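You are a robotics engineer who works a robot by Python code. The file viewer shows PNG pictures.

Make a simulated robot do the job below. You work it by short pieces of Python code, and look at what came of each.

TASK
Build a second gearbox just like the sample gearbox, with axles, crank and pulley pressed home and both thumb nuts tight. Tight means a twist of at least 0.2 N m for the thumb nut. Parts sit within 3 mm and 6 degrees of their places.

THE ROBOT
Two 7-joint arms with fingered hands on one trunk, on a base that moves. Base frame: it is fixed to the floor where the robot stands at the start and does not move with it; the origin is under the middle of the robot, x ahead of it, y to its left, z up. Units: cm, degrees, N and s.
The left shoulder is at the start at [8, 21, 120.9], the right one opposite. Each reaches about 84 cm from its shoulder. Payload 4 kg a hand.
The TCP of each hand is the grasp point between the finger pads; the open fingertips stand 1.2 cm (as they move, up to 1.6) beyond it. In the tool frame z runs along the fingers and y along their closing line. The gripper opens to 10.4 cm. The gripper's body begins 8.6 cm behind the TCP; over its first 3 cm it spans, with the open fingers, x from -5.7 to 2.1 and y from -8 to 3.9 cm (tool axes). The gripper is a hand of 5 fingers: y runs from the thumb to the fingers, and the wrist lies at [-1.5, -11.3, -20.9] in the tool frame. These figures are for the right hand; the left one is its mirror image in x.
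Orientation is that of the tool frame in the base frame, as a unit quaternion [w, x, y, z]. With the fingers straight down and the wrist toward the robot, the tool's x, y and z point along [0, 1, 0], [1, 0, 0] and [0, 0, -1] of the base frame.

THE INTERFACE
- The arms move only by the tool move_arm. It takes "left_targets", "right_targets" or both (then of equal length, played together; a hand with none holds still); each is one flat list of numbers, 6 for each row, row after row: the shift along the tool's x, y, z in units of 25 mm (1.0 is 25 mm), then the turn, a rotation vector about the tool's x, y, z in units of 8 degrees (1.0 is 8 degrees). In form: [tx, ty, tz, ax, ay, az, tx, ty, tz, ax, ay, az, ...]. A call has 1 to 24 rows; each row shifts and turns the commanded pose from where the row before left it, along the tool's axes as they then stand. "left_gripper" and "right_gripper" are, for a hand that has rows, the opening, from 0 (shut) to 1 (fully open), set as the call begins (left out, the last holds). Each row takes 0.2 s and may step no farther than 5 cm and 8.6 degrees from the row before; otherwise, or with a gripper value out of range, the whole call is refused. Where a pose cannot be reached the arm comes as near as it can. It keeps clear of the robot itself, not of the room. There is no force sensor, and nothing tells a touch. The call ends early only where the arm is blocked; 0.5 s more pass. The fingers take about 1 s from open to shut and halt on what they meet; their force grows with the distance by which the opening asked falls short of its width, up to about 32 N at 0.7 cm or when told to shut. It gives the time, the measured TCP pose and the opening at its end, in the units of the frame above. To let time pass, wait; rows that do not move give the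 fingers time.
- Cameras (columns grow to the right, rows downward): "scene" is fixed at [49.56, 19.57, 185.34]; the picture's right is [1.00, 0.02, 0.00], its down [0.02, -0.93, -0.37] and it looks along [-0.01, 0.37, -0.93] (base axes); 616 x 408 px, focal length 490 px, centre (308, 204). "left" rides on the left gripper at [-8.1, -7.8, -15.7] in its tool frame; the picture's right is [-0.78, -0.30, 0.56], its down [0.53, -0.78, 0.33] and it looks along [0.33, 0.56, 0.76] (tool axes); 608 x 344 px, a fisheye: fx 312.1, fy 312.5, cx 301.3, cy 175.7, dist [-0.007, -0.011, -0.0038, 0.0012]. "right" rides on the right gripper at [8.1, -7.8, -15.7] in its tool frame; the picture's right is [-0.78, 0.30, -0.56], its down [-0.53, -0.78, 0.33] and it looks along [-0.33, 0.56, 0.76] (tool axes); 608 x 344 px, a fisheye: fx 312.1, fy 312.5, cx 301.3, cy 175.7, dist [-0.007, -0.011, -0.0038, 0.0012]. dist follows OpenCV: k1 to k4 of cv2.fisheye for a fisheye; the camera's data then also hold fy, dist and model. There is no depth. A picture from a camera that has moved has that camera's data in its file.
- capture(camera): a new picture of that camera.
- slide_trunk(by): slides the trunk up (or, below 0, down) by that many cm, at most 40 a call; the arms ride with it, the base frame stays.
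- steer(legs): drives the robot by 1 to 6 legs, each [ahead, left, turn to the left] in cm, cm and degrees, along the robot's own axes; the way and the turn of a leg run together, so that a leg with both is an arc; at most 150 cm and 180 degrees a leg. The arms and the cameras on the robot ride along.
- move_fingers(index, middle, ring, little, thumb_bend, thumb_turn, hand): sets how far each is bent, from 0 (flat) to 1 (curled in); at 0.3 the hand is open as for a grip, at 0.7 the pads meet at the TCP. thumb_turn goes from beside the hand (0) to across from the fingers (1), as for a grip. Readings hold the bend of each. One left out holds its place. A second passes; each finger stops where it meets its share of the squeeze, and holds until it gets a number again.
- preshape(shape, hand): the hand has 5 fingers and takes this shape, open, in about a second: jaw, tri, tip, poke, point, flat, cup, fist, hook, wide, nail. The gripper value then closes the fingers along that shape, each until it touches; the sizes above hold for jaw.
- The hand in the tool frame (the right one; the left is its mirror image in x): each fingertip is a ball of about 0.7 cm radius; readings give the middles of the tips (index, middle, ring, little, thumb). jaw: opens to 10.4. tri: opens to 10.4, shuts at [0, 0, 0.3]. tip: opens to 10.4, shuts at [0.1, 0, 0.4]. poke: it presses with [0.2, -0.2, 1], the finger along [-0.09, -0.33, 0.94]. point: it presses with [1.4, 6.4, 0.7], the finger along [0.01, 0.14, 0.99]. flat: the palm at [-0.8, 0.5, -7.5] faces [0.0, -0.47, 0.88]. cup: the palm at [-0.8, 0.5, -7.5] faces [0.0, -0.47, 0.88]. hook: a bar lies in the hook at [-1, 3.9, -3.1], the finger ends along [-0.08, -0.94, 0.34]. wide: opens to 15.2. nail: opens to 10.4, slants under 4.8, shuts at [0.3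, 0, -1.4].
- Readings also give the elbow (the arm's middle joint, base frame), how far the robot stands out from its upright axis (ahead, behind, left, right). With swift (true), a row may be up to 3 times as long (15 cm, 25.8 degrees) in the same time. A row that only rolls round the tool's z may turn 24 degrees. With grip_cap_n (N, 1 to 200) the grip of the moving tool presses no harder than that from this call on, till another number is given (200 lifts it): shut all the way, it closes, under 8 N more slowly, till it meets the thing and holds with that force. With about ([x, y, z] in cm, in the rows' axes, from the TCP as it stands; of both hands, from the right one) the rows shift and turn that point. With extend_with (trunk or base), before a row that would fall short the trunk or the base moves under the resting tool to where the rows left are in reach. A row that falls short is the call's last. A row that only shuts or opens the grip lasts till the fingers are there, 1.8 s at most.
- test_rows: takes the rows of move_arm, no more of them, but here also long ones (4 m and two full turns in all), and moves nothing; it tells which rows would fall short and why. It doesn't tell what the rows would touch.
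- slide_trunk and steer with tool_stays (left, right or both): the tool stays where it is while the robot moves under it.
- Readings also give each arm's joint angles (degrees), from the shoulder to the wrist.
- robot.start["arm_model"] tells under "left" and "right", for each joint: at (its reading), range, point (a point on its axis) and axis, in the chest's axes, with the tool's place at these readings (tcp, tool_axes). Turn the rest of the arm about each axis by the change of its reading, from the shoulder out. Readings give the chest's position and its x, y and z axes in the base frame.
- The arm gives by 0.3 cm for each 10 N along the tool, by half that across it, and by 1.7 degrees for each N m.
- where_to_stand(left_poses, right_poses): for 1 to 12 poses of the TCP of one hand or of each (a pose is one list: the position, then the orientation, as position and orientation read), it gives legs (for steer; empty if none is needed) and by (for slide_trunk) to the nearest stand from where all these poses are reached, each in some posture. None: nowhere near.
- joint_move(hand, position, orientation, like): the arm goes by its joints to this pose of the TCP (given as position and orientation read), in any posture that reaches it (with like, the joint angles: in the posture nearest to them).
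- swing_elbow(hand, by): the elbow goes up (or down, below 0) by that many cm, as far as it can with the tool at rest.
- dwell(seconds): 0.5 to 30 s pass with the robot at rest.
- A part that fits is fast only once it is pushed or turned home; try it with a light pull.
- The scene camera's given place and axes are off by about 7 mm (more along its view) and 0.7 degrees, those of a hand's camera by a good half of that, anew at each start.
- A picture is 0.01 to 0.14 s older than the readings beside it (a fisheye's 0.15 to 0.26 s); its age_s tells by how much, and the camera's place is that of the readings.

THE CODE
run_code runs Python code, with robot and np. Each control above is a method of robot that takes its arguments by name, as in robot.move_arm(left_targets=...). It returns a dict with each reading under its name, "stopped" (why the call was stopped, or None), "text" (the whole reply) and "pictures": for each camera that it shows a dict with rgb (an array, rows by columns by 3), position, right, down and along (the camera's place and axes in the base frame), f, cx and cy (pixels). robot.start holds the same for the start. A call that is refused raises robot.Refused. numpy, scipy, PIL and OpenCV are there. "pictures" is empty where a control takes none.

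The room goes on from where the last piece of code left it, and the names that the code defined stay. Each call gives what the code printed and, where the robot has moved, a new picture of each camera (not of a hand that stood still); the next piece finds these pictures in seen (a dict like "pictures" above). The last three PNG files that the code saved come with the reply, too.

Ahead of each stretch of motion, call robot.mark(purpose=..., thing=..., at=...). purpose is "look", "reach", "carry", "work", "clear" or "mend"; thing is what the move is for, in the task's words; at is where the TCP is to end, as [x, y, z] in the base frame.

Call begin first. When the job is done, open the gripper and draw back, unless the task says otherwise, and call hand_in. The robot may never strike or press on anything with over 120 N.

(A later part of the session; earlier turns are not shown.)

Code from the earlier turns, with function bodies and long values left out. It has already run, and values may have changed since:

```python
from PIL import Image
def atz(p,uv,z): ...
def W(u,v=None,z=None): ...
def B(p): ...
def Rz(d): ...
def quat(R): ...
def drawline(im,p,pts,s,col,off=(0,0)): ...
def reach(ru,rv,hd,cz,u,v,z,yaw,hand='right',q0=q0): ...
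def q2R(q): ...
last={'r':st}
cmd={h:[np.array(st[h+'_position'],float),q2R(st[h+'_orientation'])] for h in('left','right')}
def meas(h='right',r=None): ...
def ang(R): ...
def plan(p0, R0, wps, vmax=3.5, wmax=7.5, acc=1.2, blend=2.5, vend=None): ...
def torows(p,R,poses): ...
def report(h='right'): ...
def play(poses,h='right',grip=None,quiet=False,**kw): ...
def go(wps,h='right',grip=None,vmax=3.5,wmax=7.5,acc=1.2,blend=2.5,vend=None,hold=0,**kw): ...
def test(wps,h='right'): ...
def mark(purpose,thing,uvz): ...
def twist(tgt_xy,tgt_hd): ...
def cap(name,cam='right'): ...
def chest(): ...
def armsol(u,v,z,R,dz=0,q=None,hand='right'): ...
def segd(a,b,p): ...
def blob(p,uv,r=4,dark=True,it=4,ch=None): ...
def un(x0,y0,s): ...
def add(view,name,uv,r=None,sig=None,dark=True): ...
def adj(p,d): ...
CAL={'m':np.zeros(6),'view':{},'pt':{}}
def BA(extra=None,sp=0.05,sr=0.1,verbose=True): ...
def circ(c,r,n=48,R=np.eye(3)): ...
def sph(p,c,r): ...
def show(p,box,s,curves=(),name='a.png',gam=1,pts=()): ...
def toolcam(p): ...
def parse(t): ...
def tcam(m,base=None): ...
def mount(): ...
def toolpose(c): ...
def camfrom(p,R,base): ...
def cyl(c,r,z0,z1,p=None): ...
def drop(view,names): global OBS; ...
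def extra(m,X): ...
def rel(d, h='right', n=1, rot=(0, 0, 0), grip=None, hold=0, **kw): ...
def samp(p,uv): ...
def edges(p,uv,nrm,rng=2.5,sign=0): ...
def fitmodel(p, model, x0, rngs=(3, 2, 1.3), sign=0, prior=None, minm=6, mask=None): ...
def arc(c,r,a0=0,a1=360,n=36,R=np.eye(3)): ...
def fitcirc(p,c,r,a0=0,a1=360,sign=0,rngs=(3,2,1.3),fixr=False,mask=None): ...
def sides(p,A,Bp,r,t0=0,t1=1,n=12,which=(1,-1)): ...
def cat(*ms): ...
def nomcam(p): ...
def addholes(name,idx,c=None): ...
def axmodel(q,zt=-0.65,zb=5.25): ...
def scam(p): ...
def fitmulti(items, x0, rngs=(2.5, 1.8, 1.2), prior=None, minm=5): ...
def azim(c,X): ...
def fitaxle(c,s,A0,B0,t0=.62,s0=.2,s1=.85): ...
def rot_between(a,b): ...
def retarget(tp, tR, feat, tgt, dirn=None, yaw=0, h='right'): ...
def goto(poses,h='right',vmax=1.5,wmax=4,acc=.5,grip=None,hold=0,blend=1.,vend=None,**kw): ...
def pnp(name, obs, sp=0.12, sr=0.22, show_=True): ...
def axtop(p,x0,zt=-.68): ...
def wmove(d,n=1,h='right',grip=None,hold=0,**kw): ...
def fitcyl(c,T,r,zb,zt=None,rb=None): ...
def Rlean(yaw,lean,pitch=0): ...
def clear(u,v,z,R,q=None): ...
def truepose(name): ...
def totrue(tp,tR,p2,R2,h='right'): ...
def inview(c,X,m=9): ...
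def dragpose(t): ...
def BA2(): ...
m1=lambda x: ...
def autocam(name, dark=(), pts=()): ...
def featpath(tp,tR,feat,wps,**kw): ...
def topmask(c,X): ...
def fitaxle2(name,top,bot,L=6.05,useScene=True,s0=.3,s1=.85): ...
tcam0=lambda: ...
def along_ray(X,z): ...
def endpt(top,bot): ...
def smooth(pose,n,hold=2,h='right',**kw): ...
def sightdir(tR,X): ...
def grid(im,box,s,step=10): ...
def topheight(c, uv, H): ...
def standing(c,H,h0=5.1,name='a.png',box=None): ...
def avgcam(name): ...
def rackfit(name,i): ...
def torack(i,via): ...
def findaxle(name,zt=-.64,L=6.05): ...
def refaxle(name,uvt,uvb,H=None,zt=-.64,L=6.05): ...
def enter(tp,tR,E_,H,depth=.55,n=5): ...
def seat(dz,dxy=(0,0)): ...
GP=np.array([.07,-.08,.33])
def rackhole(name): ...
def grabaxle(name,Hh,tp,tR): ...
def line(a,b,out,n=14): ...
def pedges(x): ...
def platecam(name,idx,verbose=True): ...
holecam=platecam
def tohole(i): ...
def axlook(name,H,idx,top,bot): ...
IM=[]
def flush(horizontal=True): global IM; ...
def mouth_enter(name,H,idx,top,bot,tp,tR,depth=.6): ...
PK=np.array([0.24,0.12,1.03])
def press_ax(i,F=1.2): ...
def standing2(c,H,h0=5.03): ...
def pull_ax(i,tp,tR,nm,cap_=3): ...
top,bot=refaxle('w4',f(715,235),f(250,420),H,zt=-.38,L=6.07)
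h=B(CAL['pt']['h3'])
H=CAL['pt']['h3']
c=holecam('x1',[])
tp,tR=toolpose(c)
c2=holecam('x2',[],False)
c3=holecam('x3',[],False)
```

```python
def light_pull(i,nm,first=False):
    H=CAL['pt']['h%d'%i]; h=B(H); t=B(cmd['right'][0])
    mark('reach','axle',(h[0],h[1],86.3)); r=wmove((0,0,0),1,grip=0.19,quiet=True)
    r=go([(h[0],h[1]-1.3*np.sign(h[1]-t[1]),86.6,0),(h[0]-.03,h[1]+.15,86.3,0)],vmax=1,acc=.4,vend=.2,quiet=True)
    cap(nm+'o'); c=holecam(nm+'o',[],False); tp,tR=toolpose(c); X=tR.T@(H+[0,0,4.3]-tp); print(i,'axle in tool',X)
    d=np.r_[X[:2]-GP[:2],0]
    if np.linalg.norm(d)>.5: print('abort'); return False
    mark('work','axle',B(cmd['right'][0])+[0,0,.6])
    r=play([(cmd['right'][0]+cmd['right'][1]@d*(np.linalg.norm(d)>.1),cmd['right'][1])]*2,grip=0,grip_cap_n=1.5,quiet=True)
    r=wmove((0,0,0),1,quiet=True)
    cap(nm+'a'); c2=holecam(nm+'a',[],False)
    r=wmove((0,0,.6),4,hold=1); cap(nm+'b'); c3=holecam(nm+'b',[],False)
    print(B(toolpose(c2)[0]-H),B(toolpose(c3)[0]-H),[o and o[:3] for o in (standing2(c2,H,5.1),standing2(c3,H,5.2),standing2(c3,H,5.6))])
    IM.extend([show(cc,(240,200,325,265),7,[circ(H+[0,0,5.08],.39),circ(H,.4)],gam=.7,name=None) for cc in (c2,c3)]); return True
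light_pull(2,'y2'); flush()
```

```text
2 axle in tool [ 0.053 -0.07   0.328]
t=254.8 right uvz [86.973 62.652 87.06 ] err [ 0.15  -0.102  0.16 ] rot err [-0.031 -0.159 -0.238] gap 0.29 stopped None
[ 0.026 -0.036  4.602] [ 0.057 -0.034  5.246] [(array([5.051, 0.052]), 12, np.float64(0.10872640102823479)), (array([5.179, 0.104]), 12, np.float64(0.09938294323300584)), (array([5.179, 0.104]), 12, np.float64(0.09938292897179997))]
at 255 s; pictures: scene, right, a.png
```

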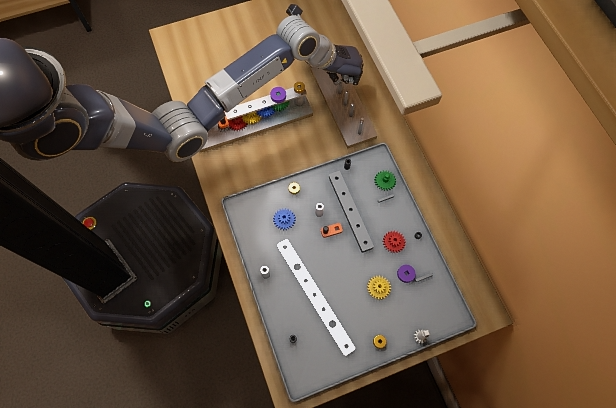

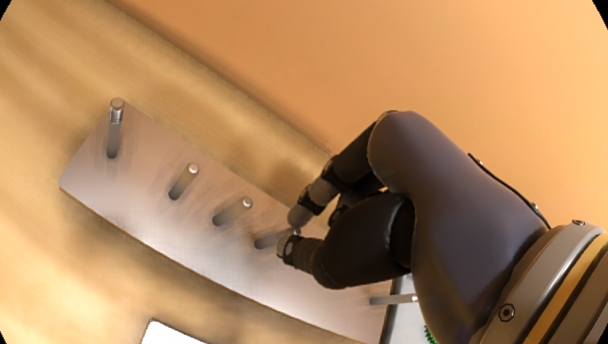

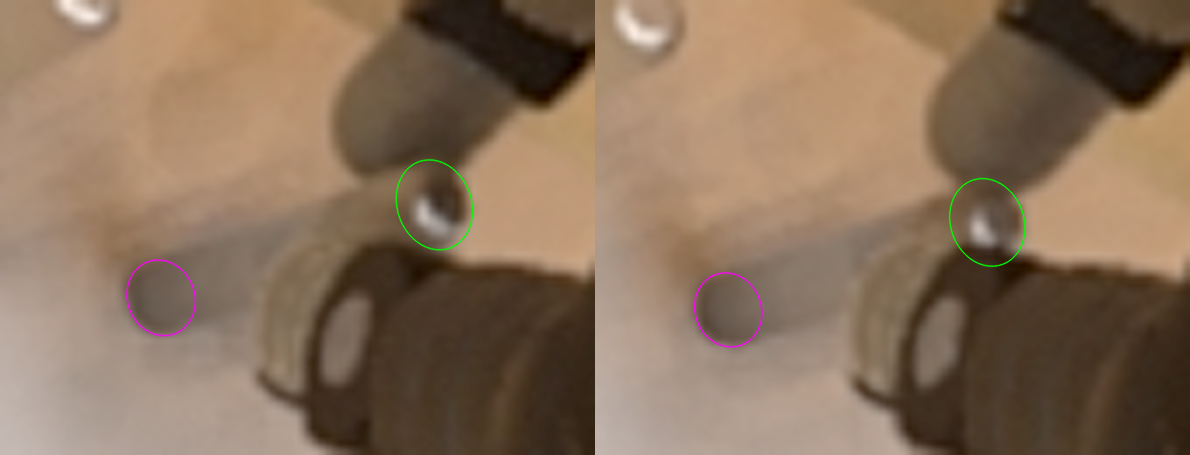

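```python
light_pull(1,'y1') and light_pull(0,'y0')
Image.fromarray(np.vstack([np.hstack(IM[0:2]),np.hstack(IM[2:4])]) if len(IM)==4 else np.hstack(IM)).save('a.png'); IM.clear()
```

```text
1 axle in tool [ 0.154 -0.094  0.367]
t=260.5 right uvz [86.97  66.115 87.04 ] err [ 0.166 -0.241  0.14 ] rot err [-0.126 -0.223 -0.143] gap 0.24 stopped None
[ 0.11  -0.026  4.619] [ 0.103 -0.043  5.25 ] [(array([ 5.018, -0.015]), 11, np.float64(0.050451217532255795)), (array([5.152, 0.065]), 13, np.float64(0.12657229306157236)), (array([5.152, 0.065]), 13, np.float64(0.12657229374942403))]
0 axle in tool [ 0.113 -0.093  0.293]
t=266.0 right uvz [86.96  69.775 86.94 ] err [ 0.175 -0.184  0.04 ] rot err [-0.19  -0.128 -0.238] gap 0.47 stopped None
[ 0.088 -0.004  4.594] [0.105 0.045 5.124] [(array([4.995, 0.002]), 12, np.float64(0.08808538442348522)), (array([5.152, 0.055]), 12, np.float64(0.08281713648086156)), (array([5.152, 0.055]), 12, np.float64(0.08281714322037617))]
at 266 s; pictures: scene, right, a.png
```

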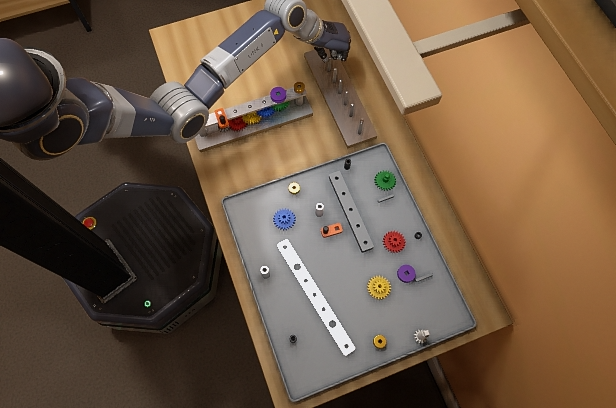

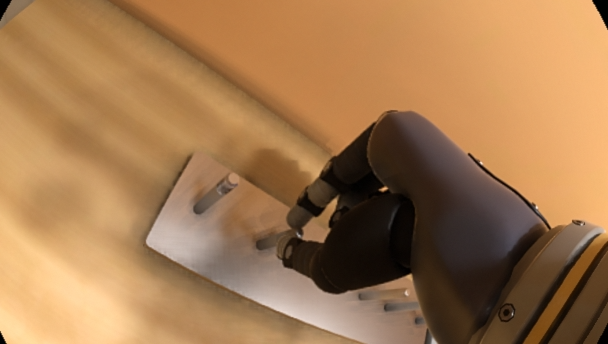

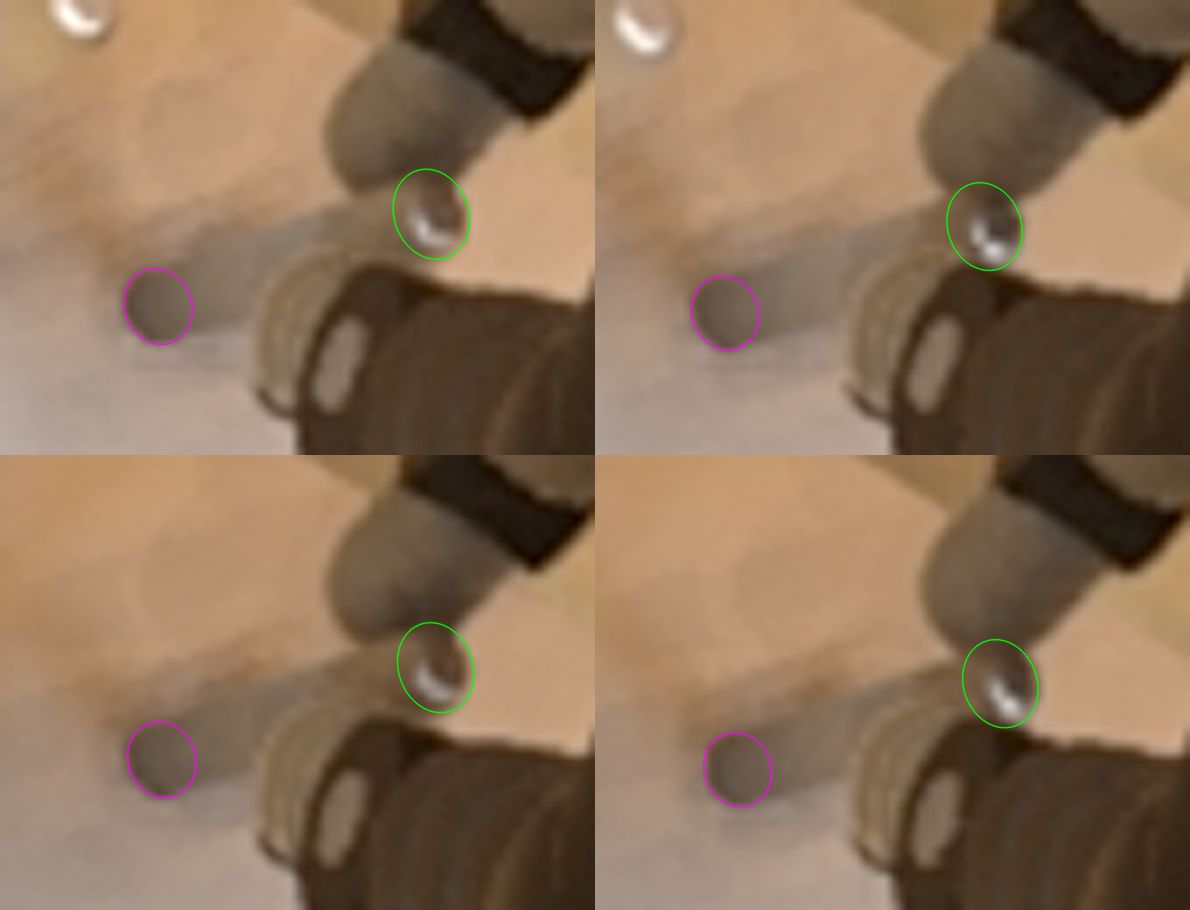

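```python
H=CAL['pt']['h4']; h=B(H); t=B(cmd['right'][0]); nm='y4'
mark('reach','axle',(h[0],h[1],86.3)); r=wmove((0,0,0),1,grip=0.19,quiet=True)
r=go([(t[0],t[1]-.5,88.7,0),(h[0],h[1]+.8,88.7,0),(h[0]-.03,h[1]+.1,86.3,0)],vmax=2.5,acc=.8,blend=1.2,vend=.2,hold=1)
cap(nm+'o'); c=holecam(nm+'o',[],False); tp,tR=toolpose(c); X=tR.T@(H+[0,0,4.3]-tp); print('axle in tool',X,standing2(c,H))
show(c,(240,200,325,265),8,[circ(H+[0,0,5.08],.39),circ(H,.4)],gam=.7);
```

```text
t=270.0 right uvz [87.001 55.328 86.51 ] err [ 0.134 -0.174  0.21 ] rot err [ 0.126  0.223 -0.238] gap 1.86 stopped None
axle in tool [ 0.166 -0.108  0.272] (array([5.063, 0.002]), 16, np.float64(0.11216376049523458), np.float64(156.05286782544732))
at 270 s; pictures: scene, right, a.png
```

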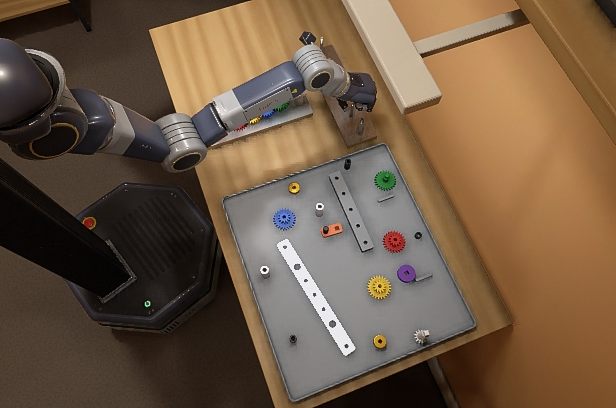

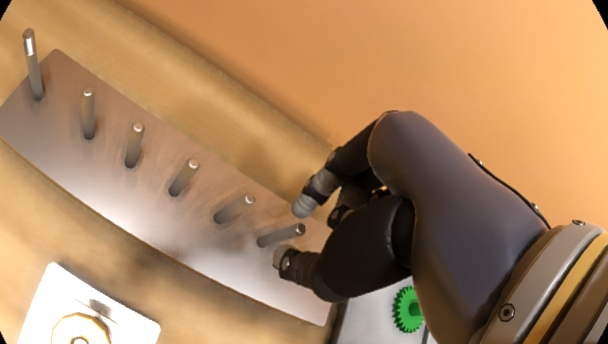

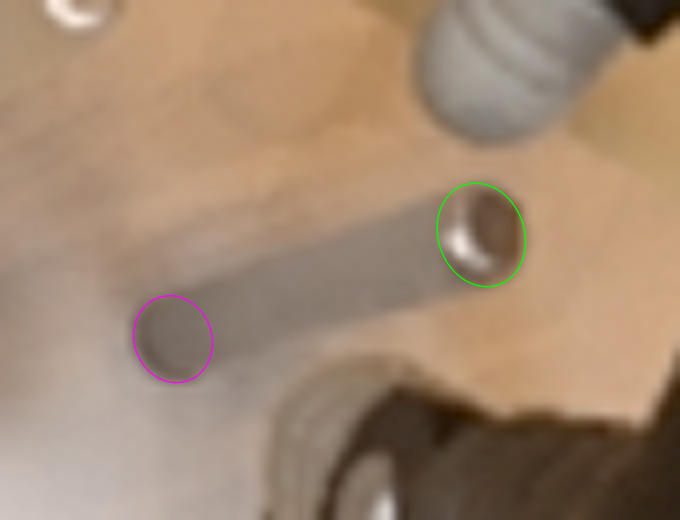

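```python
mark('work','axle',B(cmd['right'][0])+[0,0,.6])
d=np.r_[X[:2]-GP[:2],0]
r=play([(cmd['right'][0]+cmd['right'][1]@d,cmd['right'][1])]*2,grip=0,grip_cap_n=1.5,quiet=True); r=wmove((0,0,0),1,quiet=True)
cap(nm+'a'); c2=holecam(nm+'a',[],False)
r=wmove((0,0,.6),4,hold=1); cap(nm+'b'); c3=holecam(nm+'b',[],False)
print(B(toolpose(c2)[0]-H),B(toolpose(c3)[0]-H),[o and o[:3] for o in (standing2(c2,H,5.1),standing2(c3,H,5.2),standing2(c3,H,5.6))])
IM.extend([show(cc,(240,200,325,265),7,[circ(H+[0,0,5.08],.39),circ(H,.4)],gam=.7,name=None) for cc in (c2,c3)]); flush()
```

```text
t=273.4 right uvz [86.894 55.489 87.04 ] err [ 0.055 -0.108  0.14 ] rot err [ 0.126  0.223 -0.238] gap 0.0 stopped None
[0.119 0.054 4.664] [-0.051  0.078  5.134] [(array([5.023, 0.008]), 13, np.float64(0.20761312082674943)), (array([ 5.225, -0.026]), 11, np.float64(0.25090601236539634)), (array([ 5.316, -0.059]), 11, np.float64(0.1913945646638624))]
at 273 s; pictures: scene, right, a.png
```

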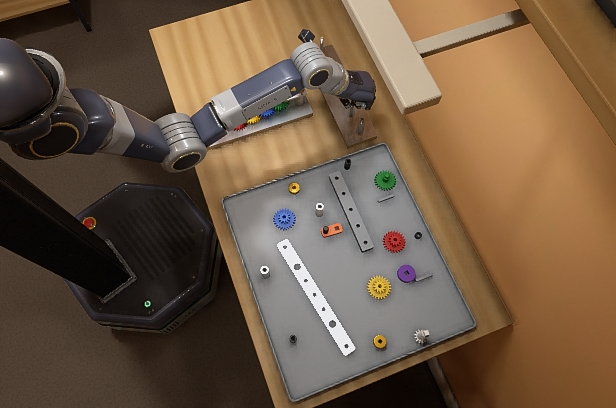

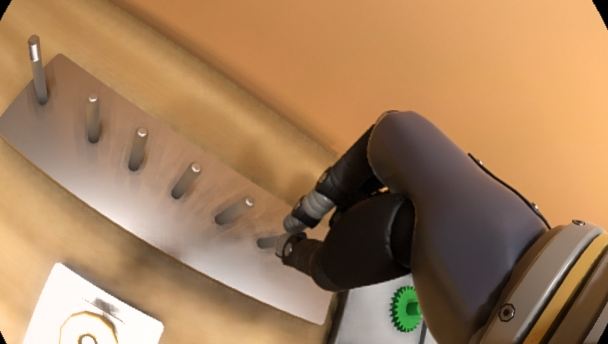

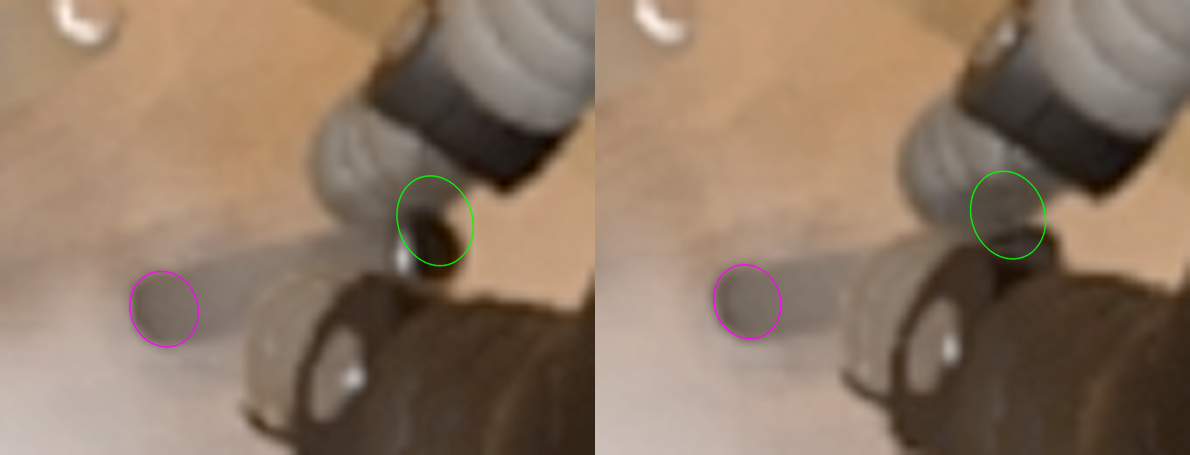

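```python
t=B(cmd['right'][0]); mark('clear','axle',t); r=wmove((0,0,-.2),1,grip=0.19,hold=1,quiet=True)
mark('reach','axle',(h[0]-.1,h[1]-.05,88.3)); go([(t[0],t[1],88.2,0),(h[0]-.1,h[1]-.05,89.4,0)],blend=.8,quiet=True)
r=robot.preshape(shape='poke',hand='right'); last['r']=r
r=go([(h[0]-.1,h[1]-.05,88.25,0)],vmax=.3,hold=2); print(r['right_fingertips'][0])
cap('z1'); c=holecam('z1',[]); tp,tR=toolpose(c); off=tp+tR@PK-H-[0,0,5.2]; print('tip-top',B(off))
show(c,(240,200,320,265),10,[circ(H+[0,0,5.08],.39),sph(c,tp+tR@(PK-[0,0,.7]),.65)],gam=.7);
```

```text
t=278.5 right uvz [86.726 55.126 88.34 ] err [-0.071 -0.225  0.09 ] rot err [ 0.126  0.223 -0.238] gap 0.03 stopped None
[0.17, -0.03, 0.3]
platecam z1 [-0.018  0.009  0.073 -0.06   0.03   0.02 ] med 0.07
tip-top [-0.007 -0.054  0.307]
at 279 s; pictures: scene, right, a.png
```

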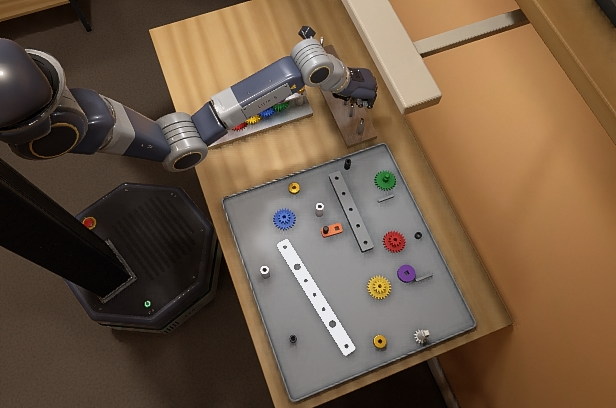

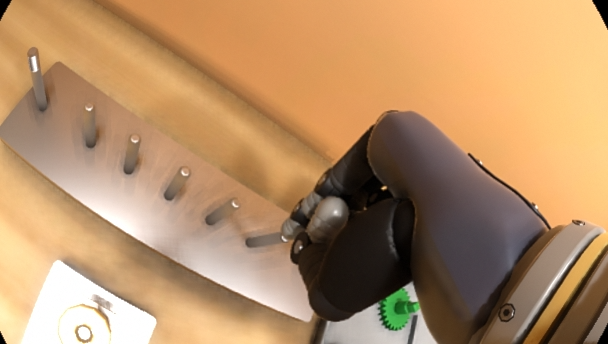

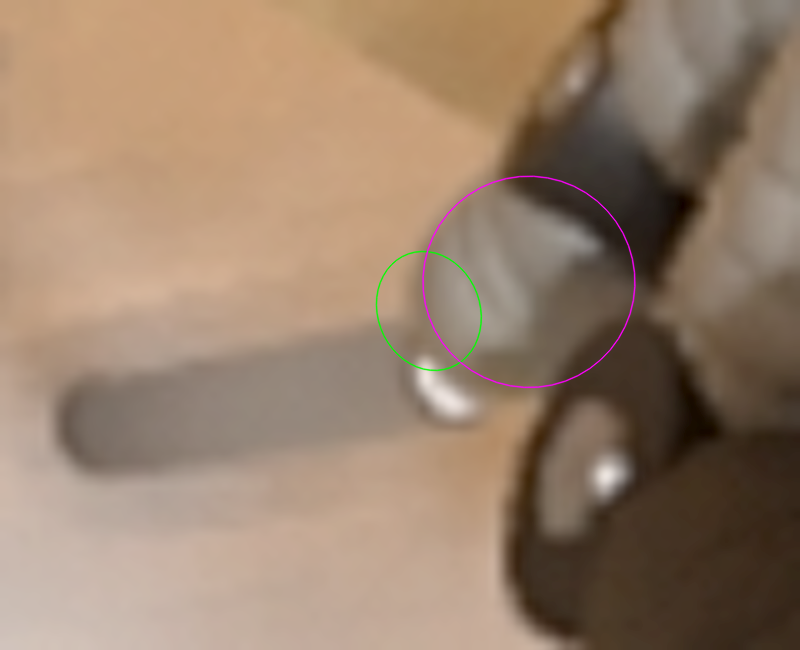

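```python
g=un(240,200,10)
for z in (5.05,5.3,5.55): print(z,B(atz(c,g(458,365),81.8+z)-H))
az=azim(c,H)
m=lambda x: cat(arc([H[0]+x[2],H[1]+x[3],H[2]],.39,az-85,az+85,14),sides(c,np.r_[H[:2]+x[2:4],H[2]],H+[x[0],x[1],5.08],.39,.1,.8,10))
x0=np.r_[(atz(c,g(458,365),86.88)-H)[:2],0,0]
x,e,res=fitmodel(c,m,x0,rngs=(1.5,1.2),sign=1,prior=lambda x:(x-x0)/.1); print(B(np.r_[x[:2],0]),B(np.r_[x[2:],0]),res)
show(c,(240,200,320,265),10,[circ(H+[x[0],x[1],5.08],.39),circ(H,.4)],gam=.7,pts=e);
```

```text
5.05 [-0.22  -0.34   5.053]
5.3 [-0.33  -0.223  5.303]
5.55 [-0.44  -0.106  5.553]
[-0.245 -0.335  0.   ] [-0.019  0.001  0.   ] 0.12368135495887757
at 279 s; pictures: a.png
```

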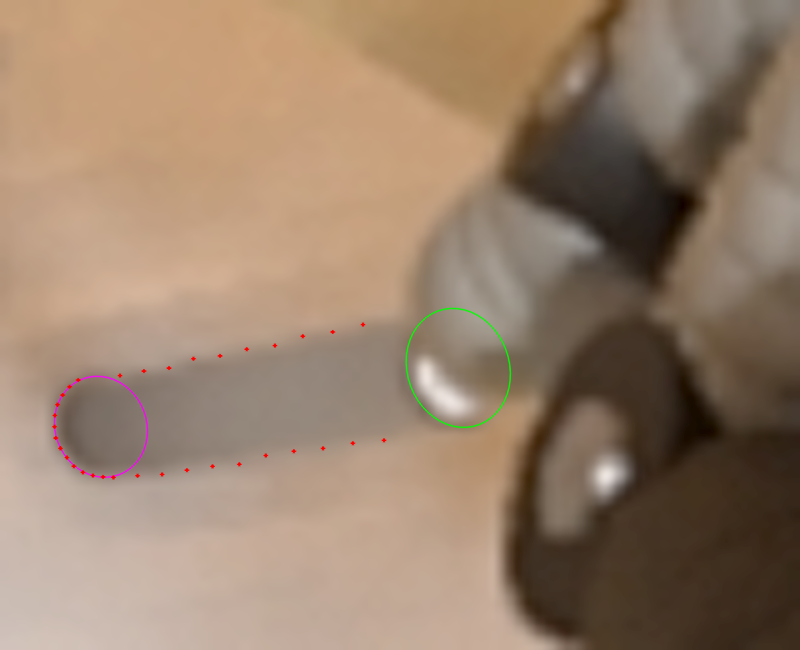

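```python
p0=cmd['right'][0]; mark('mend','axle',B(p0)+[.08,0,-.5])
r=play([(p0+W(a,b,-z),cmd['right'][1]) for a,b,z in ((-.1,-.18,.03),(-.15,-.28,.12),(-.15,-.28,.3),(-.15,-.28,.42),(-.07,-.17,.45),(.02,-.05,.48),(.08,.05,.5),(.08,.05,.5))]); print(r['right_fingertips'][0])
cap('z2'); c=holecam('z2',[]); tp,tR=toolpose(c); print('tcp',B(tp-H))
def lean(c,H,x0=(0,0)):
    az=azim(c,H)
    m=lambda x: cat(arc([H[0]+x[1],H[1]+x[2],H[2]],.39,az-85,az+85,14),sides(c,np.r_[H[:2]+x[1:3],H[2]],H+[x[0]*np.sin(np.radians(az)),-x[0]*np.cos(np.radians(az)),5.08],.39,.1,.75,10))
    x,e,res=fitmodel(c,m,[0,0,0],rngs=(3,2,1.2),sign=1,prior=lambda x:x[1:]/.05); return x,e,res
x,e,res=lean(c,H); print(x,res)
show(c,(240,200,320,265),10,[circ(H+[0,0,5.08],.39),sph(c,H+[0,0,5.85],.65)],gam=.7,pts=e);
```

```text
t=280.4 right uvz [86.88  55.107 87.75 ] err [ 0.003 -0.294  0.   ] rot err [ 0.031  0.159 -0.238] gap 0.03 stopped None
[0.17, -0.03, 0.3]
platecam z2 [ 0.008 -0.021 -0.023 -0.014  0.018  0.087] med 0.08
tcp [ 0.036 -0.236  6.068]
[-0.395 -0.025  0.016] 0.1423348754889725
at 280 s; pictures: scene, right, a.png
```

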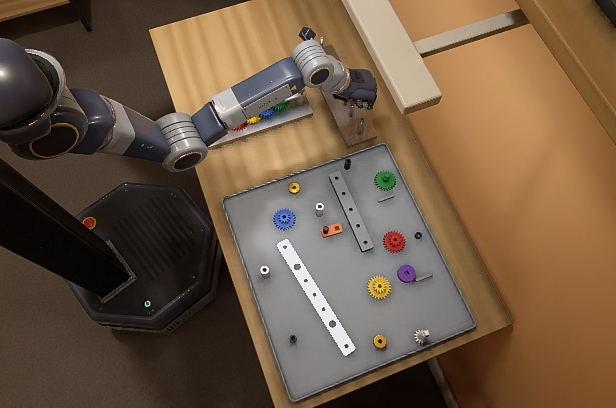

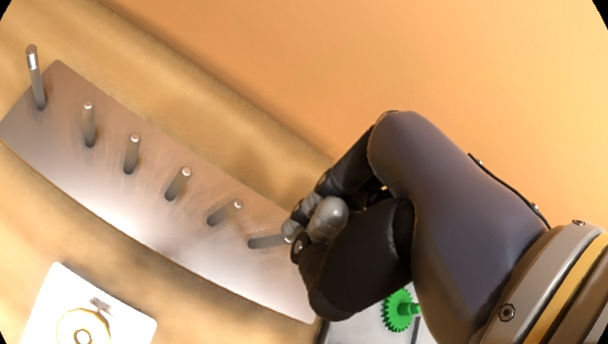

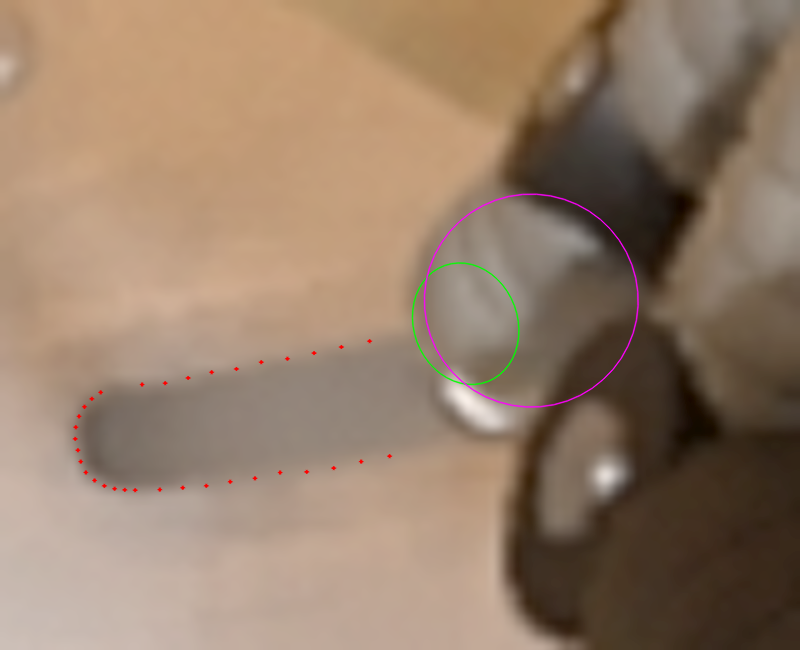

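```python
p0=cmd['right'][0]; mark('mend','axle',B(p0)+[0,0,-.35])
r=play([(p0+W(a,b,-z),cmd['right'][1]) for a,b,z in ((-.15,-.22,-.08),(-.28,-.38,0),(-.28,-.38,.2),(-.28,-.38,.3),(-.2,-.26,.32),(-.1,-.1,.34),(0,.05,.35),(0,.05,.35))]); print(r['right_fingertips'][0])
cap('z3'); c=holecam('z3',[]); tp,tR=toolpose(c); print('tcp',B(tp-H))
x,e,res=lean(c,H); print(x,res)
show(c,(240,200,320,265),10,[circ(H+[0,0,5.08],.39),sph(c,H+[0,0,5.85],.65)],gam=.7,pts=e);
```

```text
t=282.5 right uvz [86.945 55.242 87.82 ] err [ 0.068 -0.209  0.42 ] rot err [ 0.159 -0.031 -0.302] gap 0.03 stopped None
[0.14, 0.17, 0.23]
platecam z3 [-0.031  0.032  0.018 -0.104  0.     0.05 ] med 0.08
tcp [ 0.006 -0.153  5.975]
[-0.145 -0.009  0.012] 0.09899231526252625
at 282 s; pictures: scene, a.png
```

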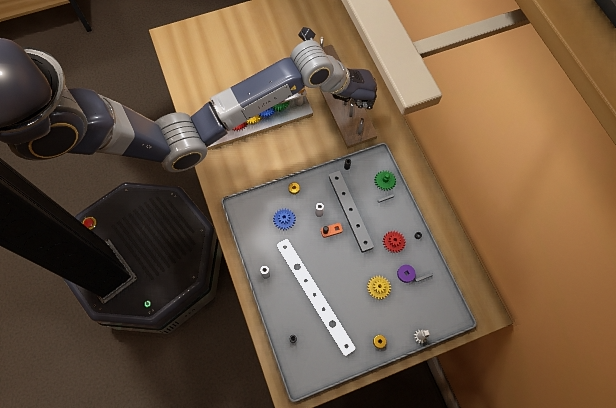

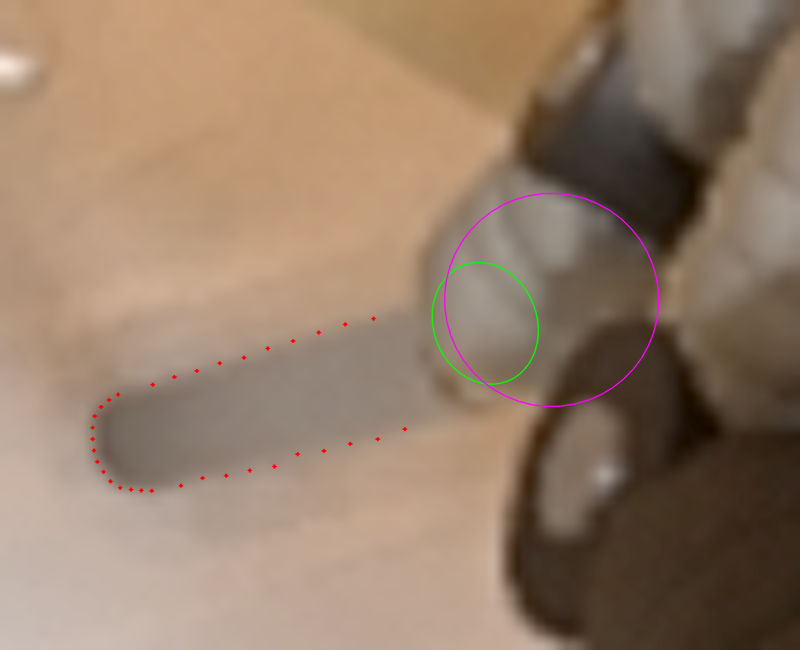

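```python
p0=cmd['right'][0]; mark('mend','axle',B(p0)+[0,0,.7])
r=play([(p0+W(a,b,z),cmd['right'][1]) for a,b,z in ((.08,.08,.05),(.12,.1,.25),(.1,.05,.5),(.05,-.08,.7),(.05,-.08,.7))]); print(r['right_fingertips'][0])
cap('z4'); c=holecam('z4',[]); tp,tR=toolpose(c); print('tcp',B(tp-H),'tip-top',B(tp+tR@PK-H-[0,0,5.1]))
x,e,res=lean(c,H); print(x,res)
show(c,(240,200,320,265),10,[circ(H+[0,0,5.08],.39),sph(c,tp+tR@(PK-[0,0,.7]),.65)],gam=.7,pts=e);
```

```text
t=283.6 right uvz [87.001 55.166 88.19 ] err [ 0.074 -0.205  0.09 ] rot err [ 0.095  0.064 -0.238] gap 0.03 stopped None
[0.14, 0.17, 0.23]
platecam z4 [-0.111  0.052  0.089 -0.106 -0.02  -0.034] med 0.10
tcp [ 0.018 -0.151  6.242] tip-top [0.134 0.09  0.112]
[-0.001 -0.006 -0.006] 0.10484551203985687
at 284 s; pictures: scene, right, a.png
```

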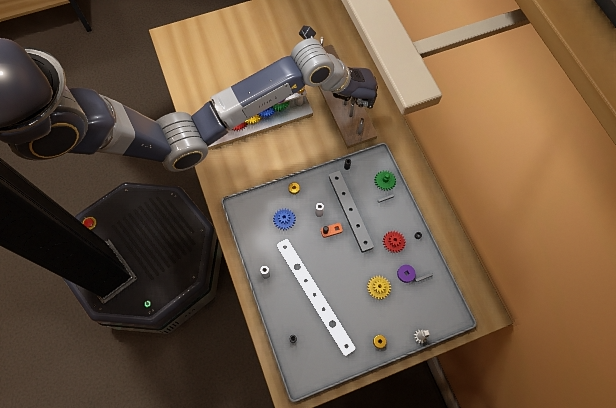

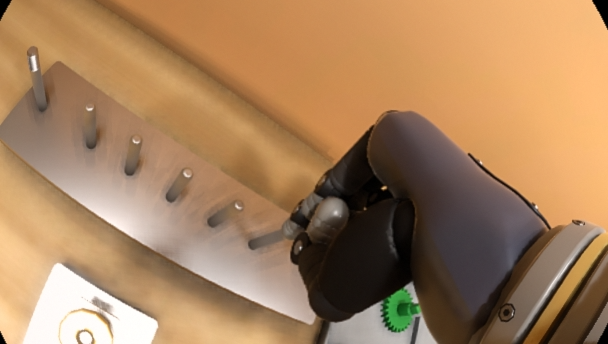

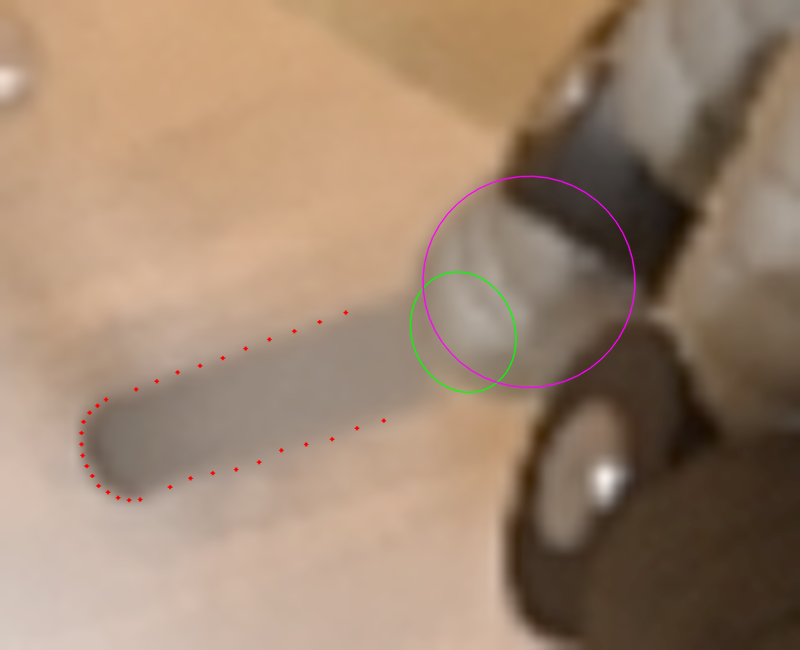

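```python
p0=cmd['right'][0]; mark('work','axle',B(p0)+[0,-.1,-1.65])
r=play([(p0+W(0,-.1*a,-b),cmd['right'][1]) for a,b in ((1,.05),(1,.25),(1,.6),(1,1.05),(1,1.45),(1,1.65),(1,1.65))]); print(r['right_fingertips'][0])
cap('z5'); c=holecam('z5',[]); tp,tR=toolpose(c); print('  pressed: tcp',B(tp-H)); x,e,res=lean(c,H); print(x,res)
show(c,(240,200,320,265),8,[circ(H+[0,0,5.08],.39),sph(c,H+[0,0,5.8],.65)],gam=.7,pts=e);
```

```text
t=285.5 right uvz [87.285 55.202 87.56 ] err [ 0.358 -0.069  1.11 ] rot err [ 0.29  -0.635 -0.302] gap 0.03 stopped None
[0.32, -0.35, 0.2]
platecam z5 [-0.015  0.013  0.002 -0.067  0.013  0.058] med 0.08
  pressed: tcp [ 0.343 -0.221  5.81 ]
[-0.071 -0.039  0.015] 0.09679628956148158
at 285 s; pictures: scene, right, a.png
```

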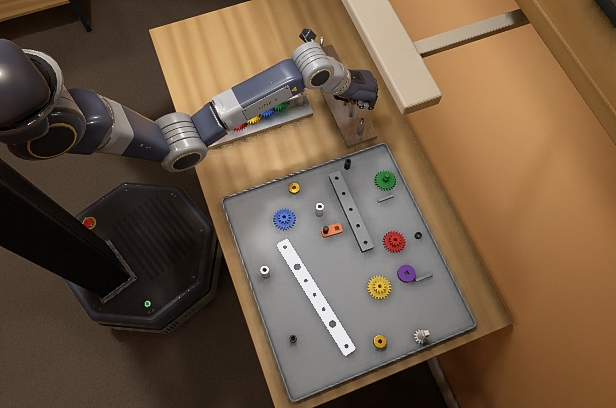

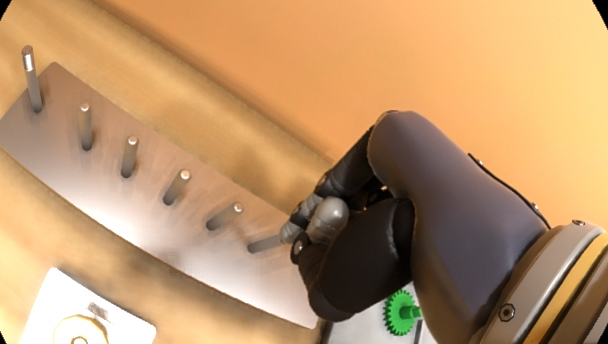

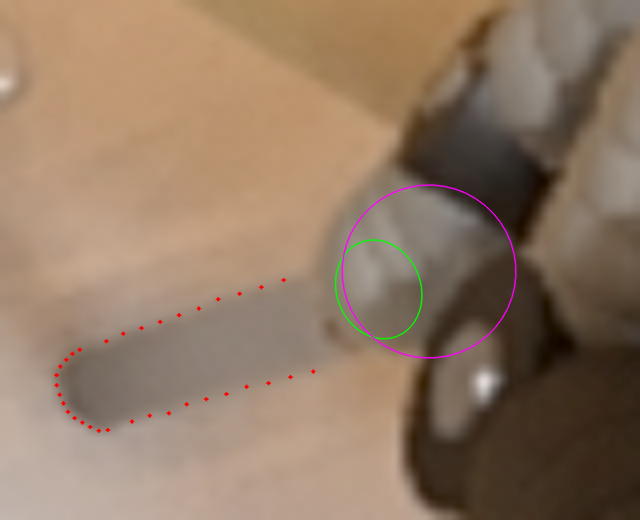

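```python
h=B(H); mark('clear','axle',(h[0],h[1],89.4)); t=B(cmd['right'][0]); go([(t[0],t[1],88.3,0),(h[0],h[1],89.4,0)],blend=.8,quiet=True,hold=1)
cap('z6'); c=holecam('z6',[]); tp,tR=toolpose(c)
for i in range(5):
    o=standing2(c,CAL['pt']['h%d'%i],4.95); print(i,o)
show(c,(130,140,310,275),7,[(circ(CAL['pt']['h%d'%i]+[0,0,z],.39),k) for i in range(5) for k,z in enumerate((0,5.08))],gam=.8);
```

```text
platecam z6 [ 0.011  0.052 -0.055 -0.09   0.007  0.05 ] med 0.09
0 (array([5.104, 0.017]), 10, np.float64(0.1019181648489898), np.float64(-116.52794627590899))
1 (array([5.136, 0.007]), 14, np.float64(0.07741931866390143), np.float64(-136.29010365098495))
2 (array([5.116, 0.01 ]), 16, np.float64(0.07610530055653643), np.float64(-162.86895990776287))
3 (array([5.073, 0.004]), 16, np.float64(0.08478344290719131), np.float64(172.5031914578918))
4 (array([5.132, 0.024]), 15, np.float64(0.04000845281966469), np.float64(155.79295106837188))
at 287 s; pictures: scene, right, a.png
```

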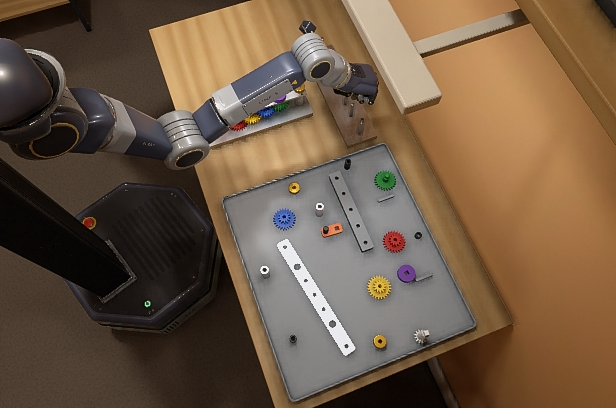

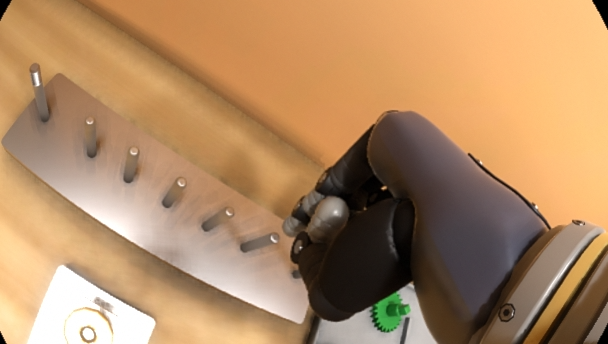

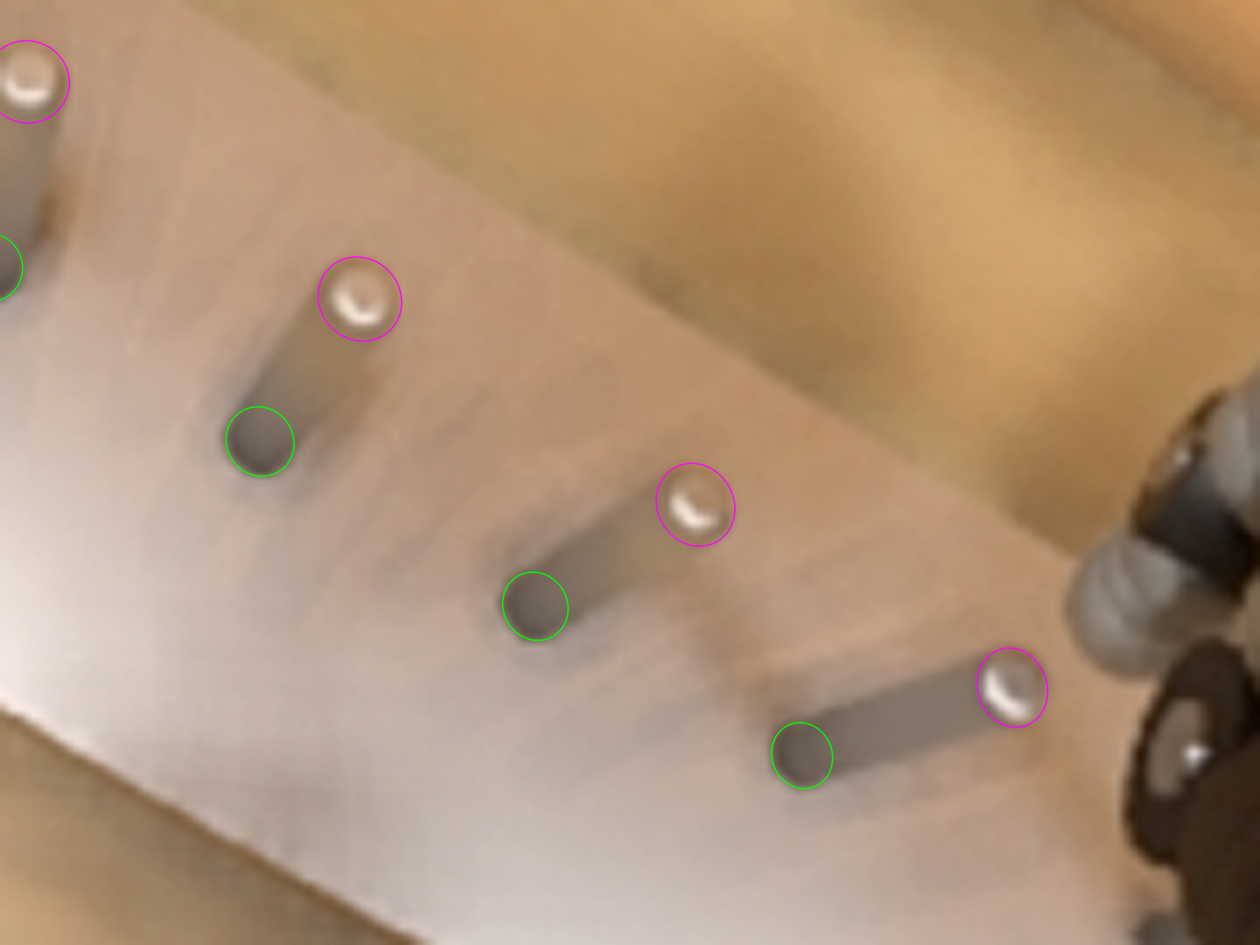

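```python
r=robot.preshape(shape='tip',hand='right'); last['r']=r; nm='z7'
mark('reach','axle',(h[0],h[1],86.3)); r=go([(h[0]-.03,h[1]+.15,88.0,0)],grip=0.19,vmax=.4,quiet=True); r=go([(h[0]-.03,h[1]+.15,86.3,0)],vmax=.6,hold=1)
cap(nm+'o'); c=holecam(nm+'o',[],False); tp,tR=toolpose(c); X=tR.T@(H+[0,0,4.3]-tp); print('axle in tool',X,standing2(c,H))
mark('work','axle',B(cmd['right'][0])+[0,0,.6])
d=np.r_[X[:2]-GP[:2],0]
r=play([(cmd['right'][0]+cmd['right'][1]@d*(np.linalg.norm(d)>.12),cmd['right'][1])]*2,grip=0,grip_cap_n=1.5,quiet=True); r=wmove((0,0,0),1,quiet=True)
cap(nm+'a'); c2=holecam(nm+'a',[],False)
r=wmove((0,0,.6),4,hold=1); cap(nm+'b'); c3=holecam(nm+'b',[],False)
print(B(toolpose(c2)[0]-H),B(toolpose(c3)[0]-H),lean(c2,H)[0],lean(c3,H)[0])
IM.extend([show(cc,(240,200,325,265),7,[circ(H+[0,0,5.08],.39),circ(H,.4)],gam=.7,name=None) for cc in (c2,c3)]); flush()
```

```text
t=290.0 right uvz [87.049 55.34  86.49 ] err [ 0.183 -0.211  0.19 ] rot err [-0.128  0.19  -0.143] gap 2.15 stopped None
axle in tool [ 0.033 -0.031  0.465] (array([5.026, 0.019]), 16, np.float64(0.07831978278238003), np.float64(155.91955994662857))
t=292.8 right uvz [86.951 55.445 87.11 ] err [ 0.085 -0.107  0.21 ] rot err [-0.128  0.19  -0.143] gap 0.61 stopped None
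[ 0.063 -0.062  4.63 ] [ 0.042 -0.032  5.285] [ 0.001 -0.012  0.013] [ 0.013  0.007 -0.011]
at 293 s; pictures: scene, right, a.png
```

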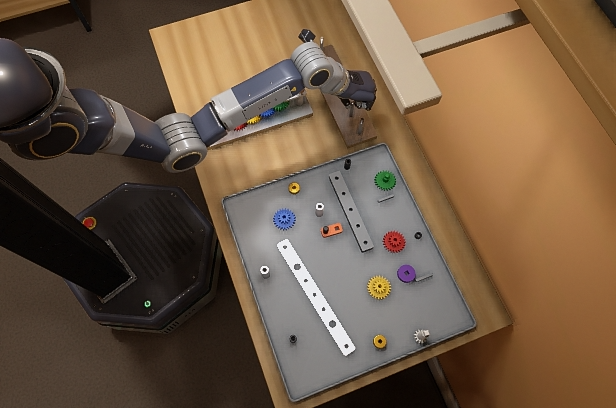

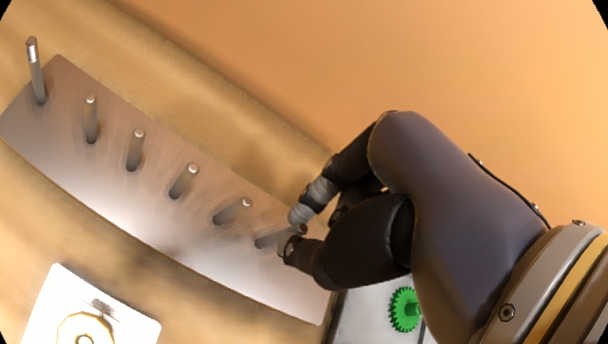

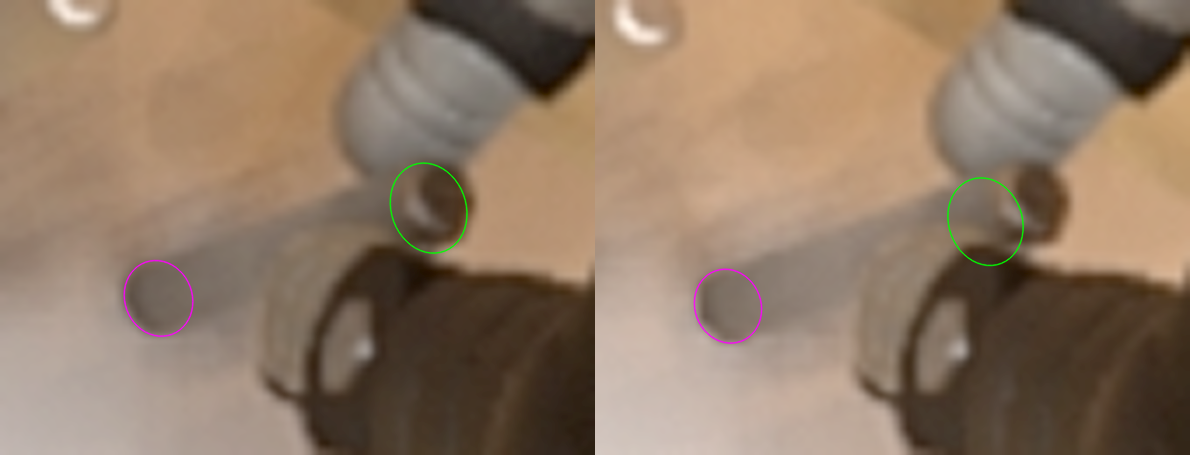

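```python
p0=cmd['right'][0].copy(); mark('mend','axle',B(p0)+[0,0,3.6]); r=wmove((0,0,0),1,grip=0,grip_cap_n=6,quiet=True); r=smooth((p0+[0,0,3.6],cmd['right'][1]),6,hold=0)
mark('mend','axle',B(p0)+[0,0,1.5]); r=smooth((p0+[0,0,1.5],cmd['right'][1]),4,hold=1)
cap('A4'); c=holecam('A4',[]); tp,tR=toolpose(c); print(B(tp-H))
show(c,(230,205,330,275),10,[circ(H,.4)],gam=.8);
```

```text
t=295.1 right uvz [86.909 55.527 90.71 ] err [ 0.042 -0.025  0.21 ] rot err [-0.128  0.19  -0.143] gap 0.71 stopped None
t=296.2 right uvz [87.087 55.379 88.57 ] err [ 0.22  -0.172  0.17 ] rot err [ 0.031  0.159 -0.143] gap 0.71 stopped None
platecam A4 [ 0.013 -0.019 -0.188 -0.007 -0.027  0.137] med 0.09
[ 0.122 -0.051  6.891]
at 296 s; pictures: scene, right, a.png
```

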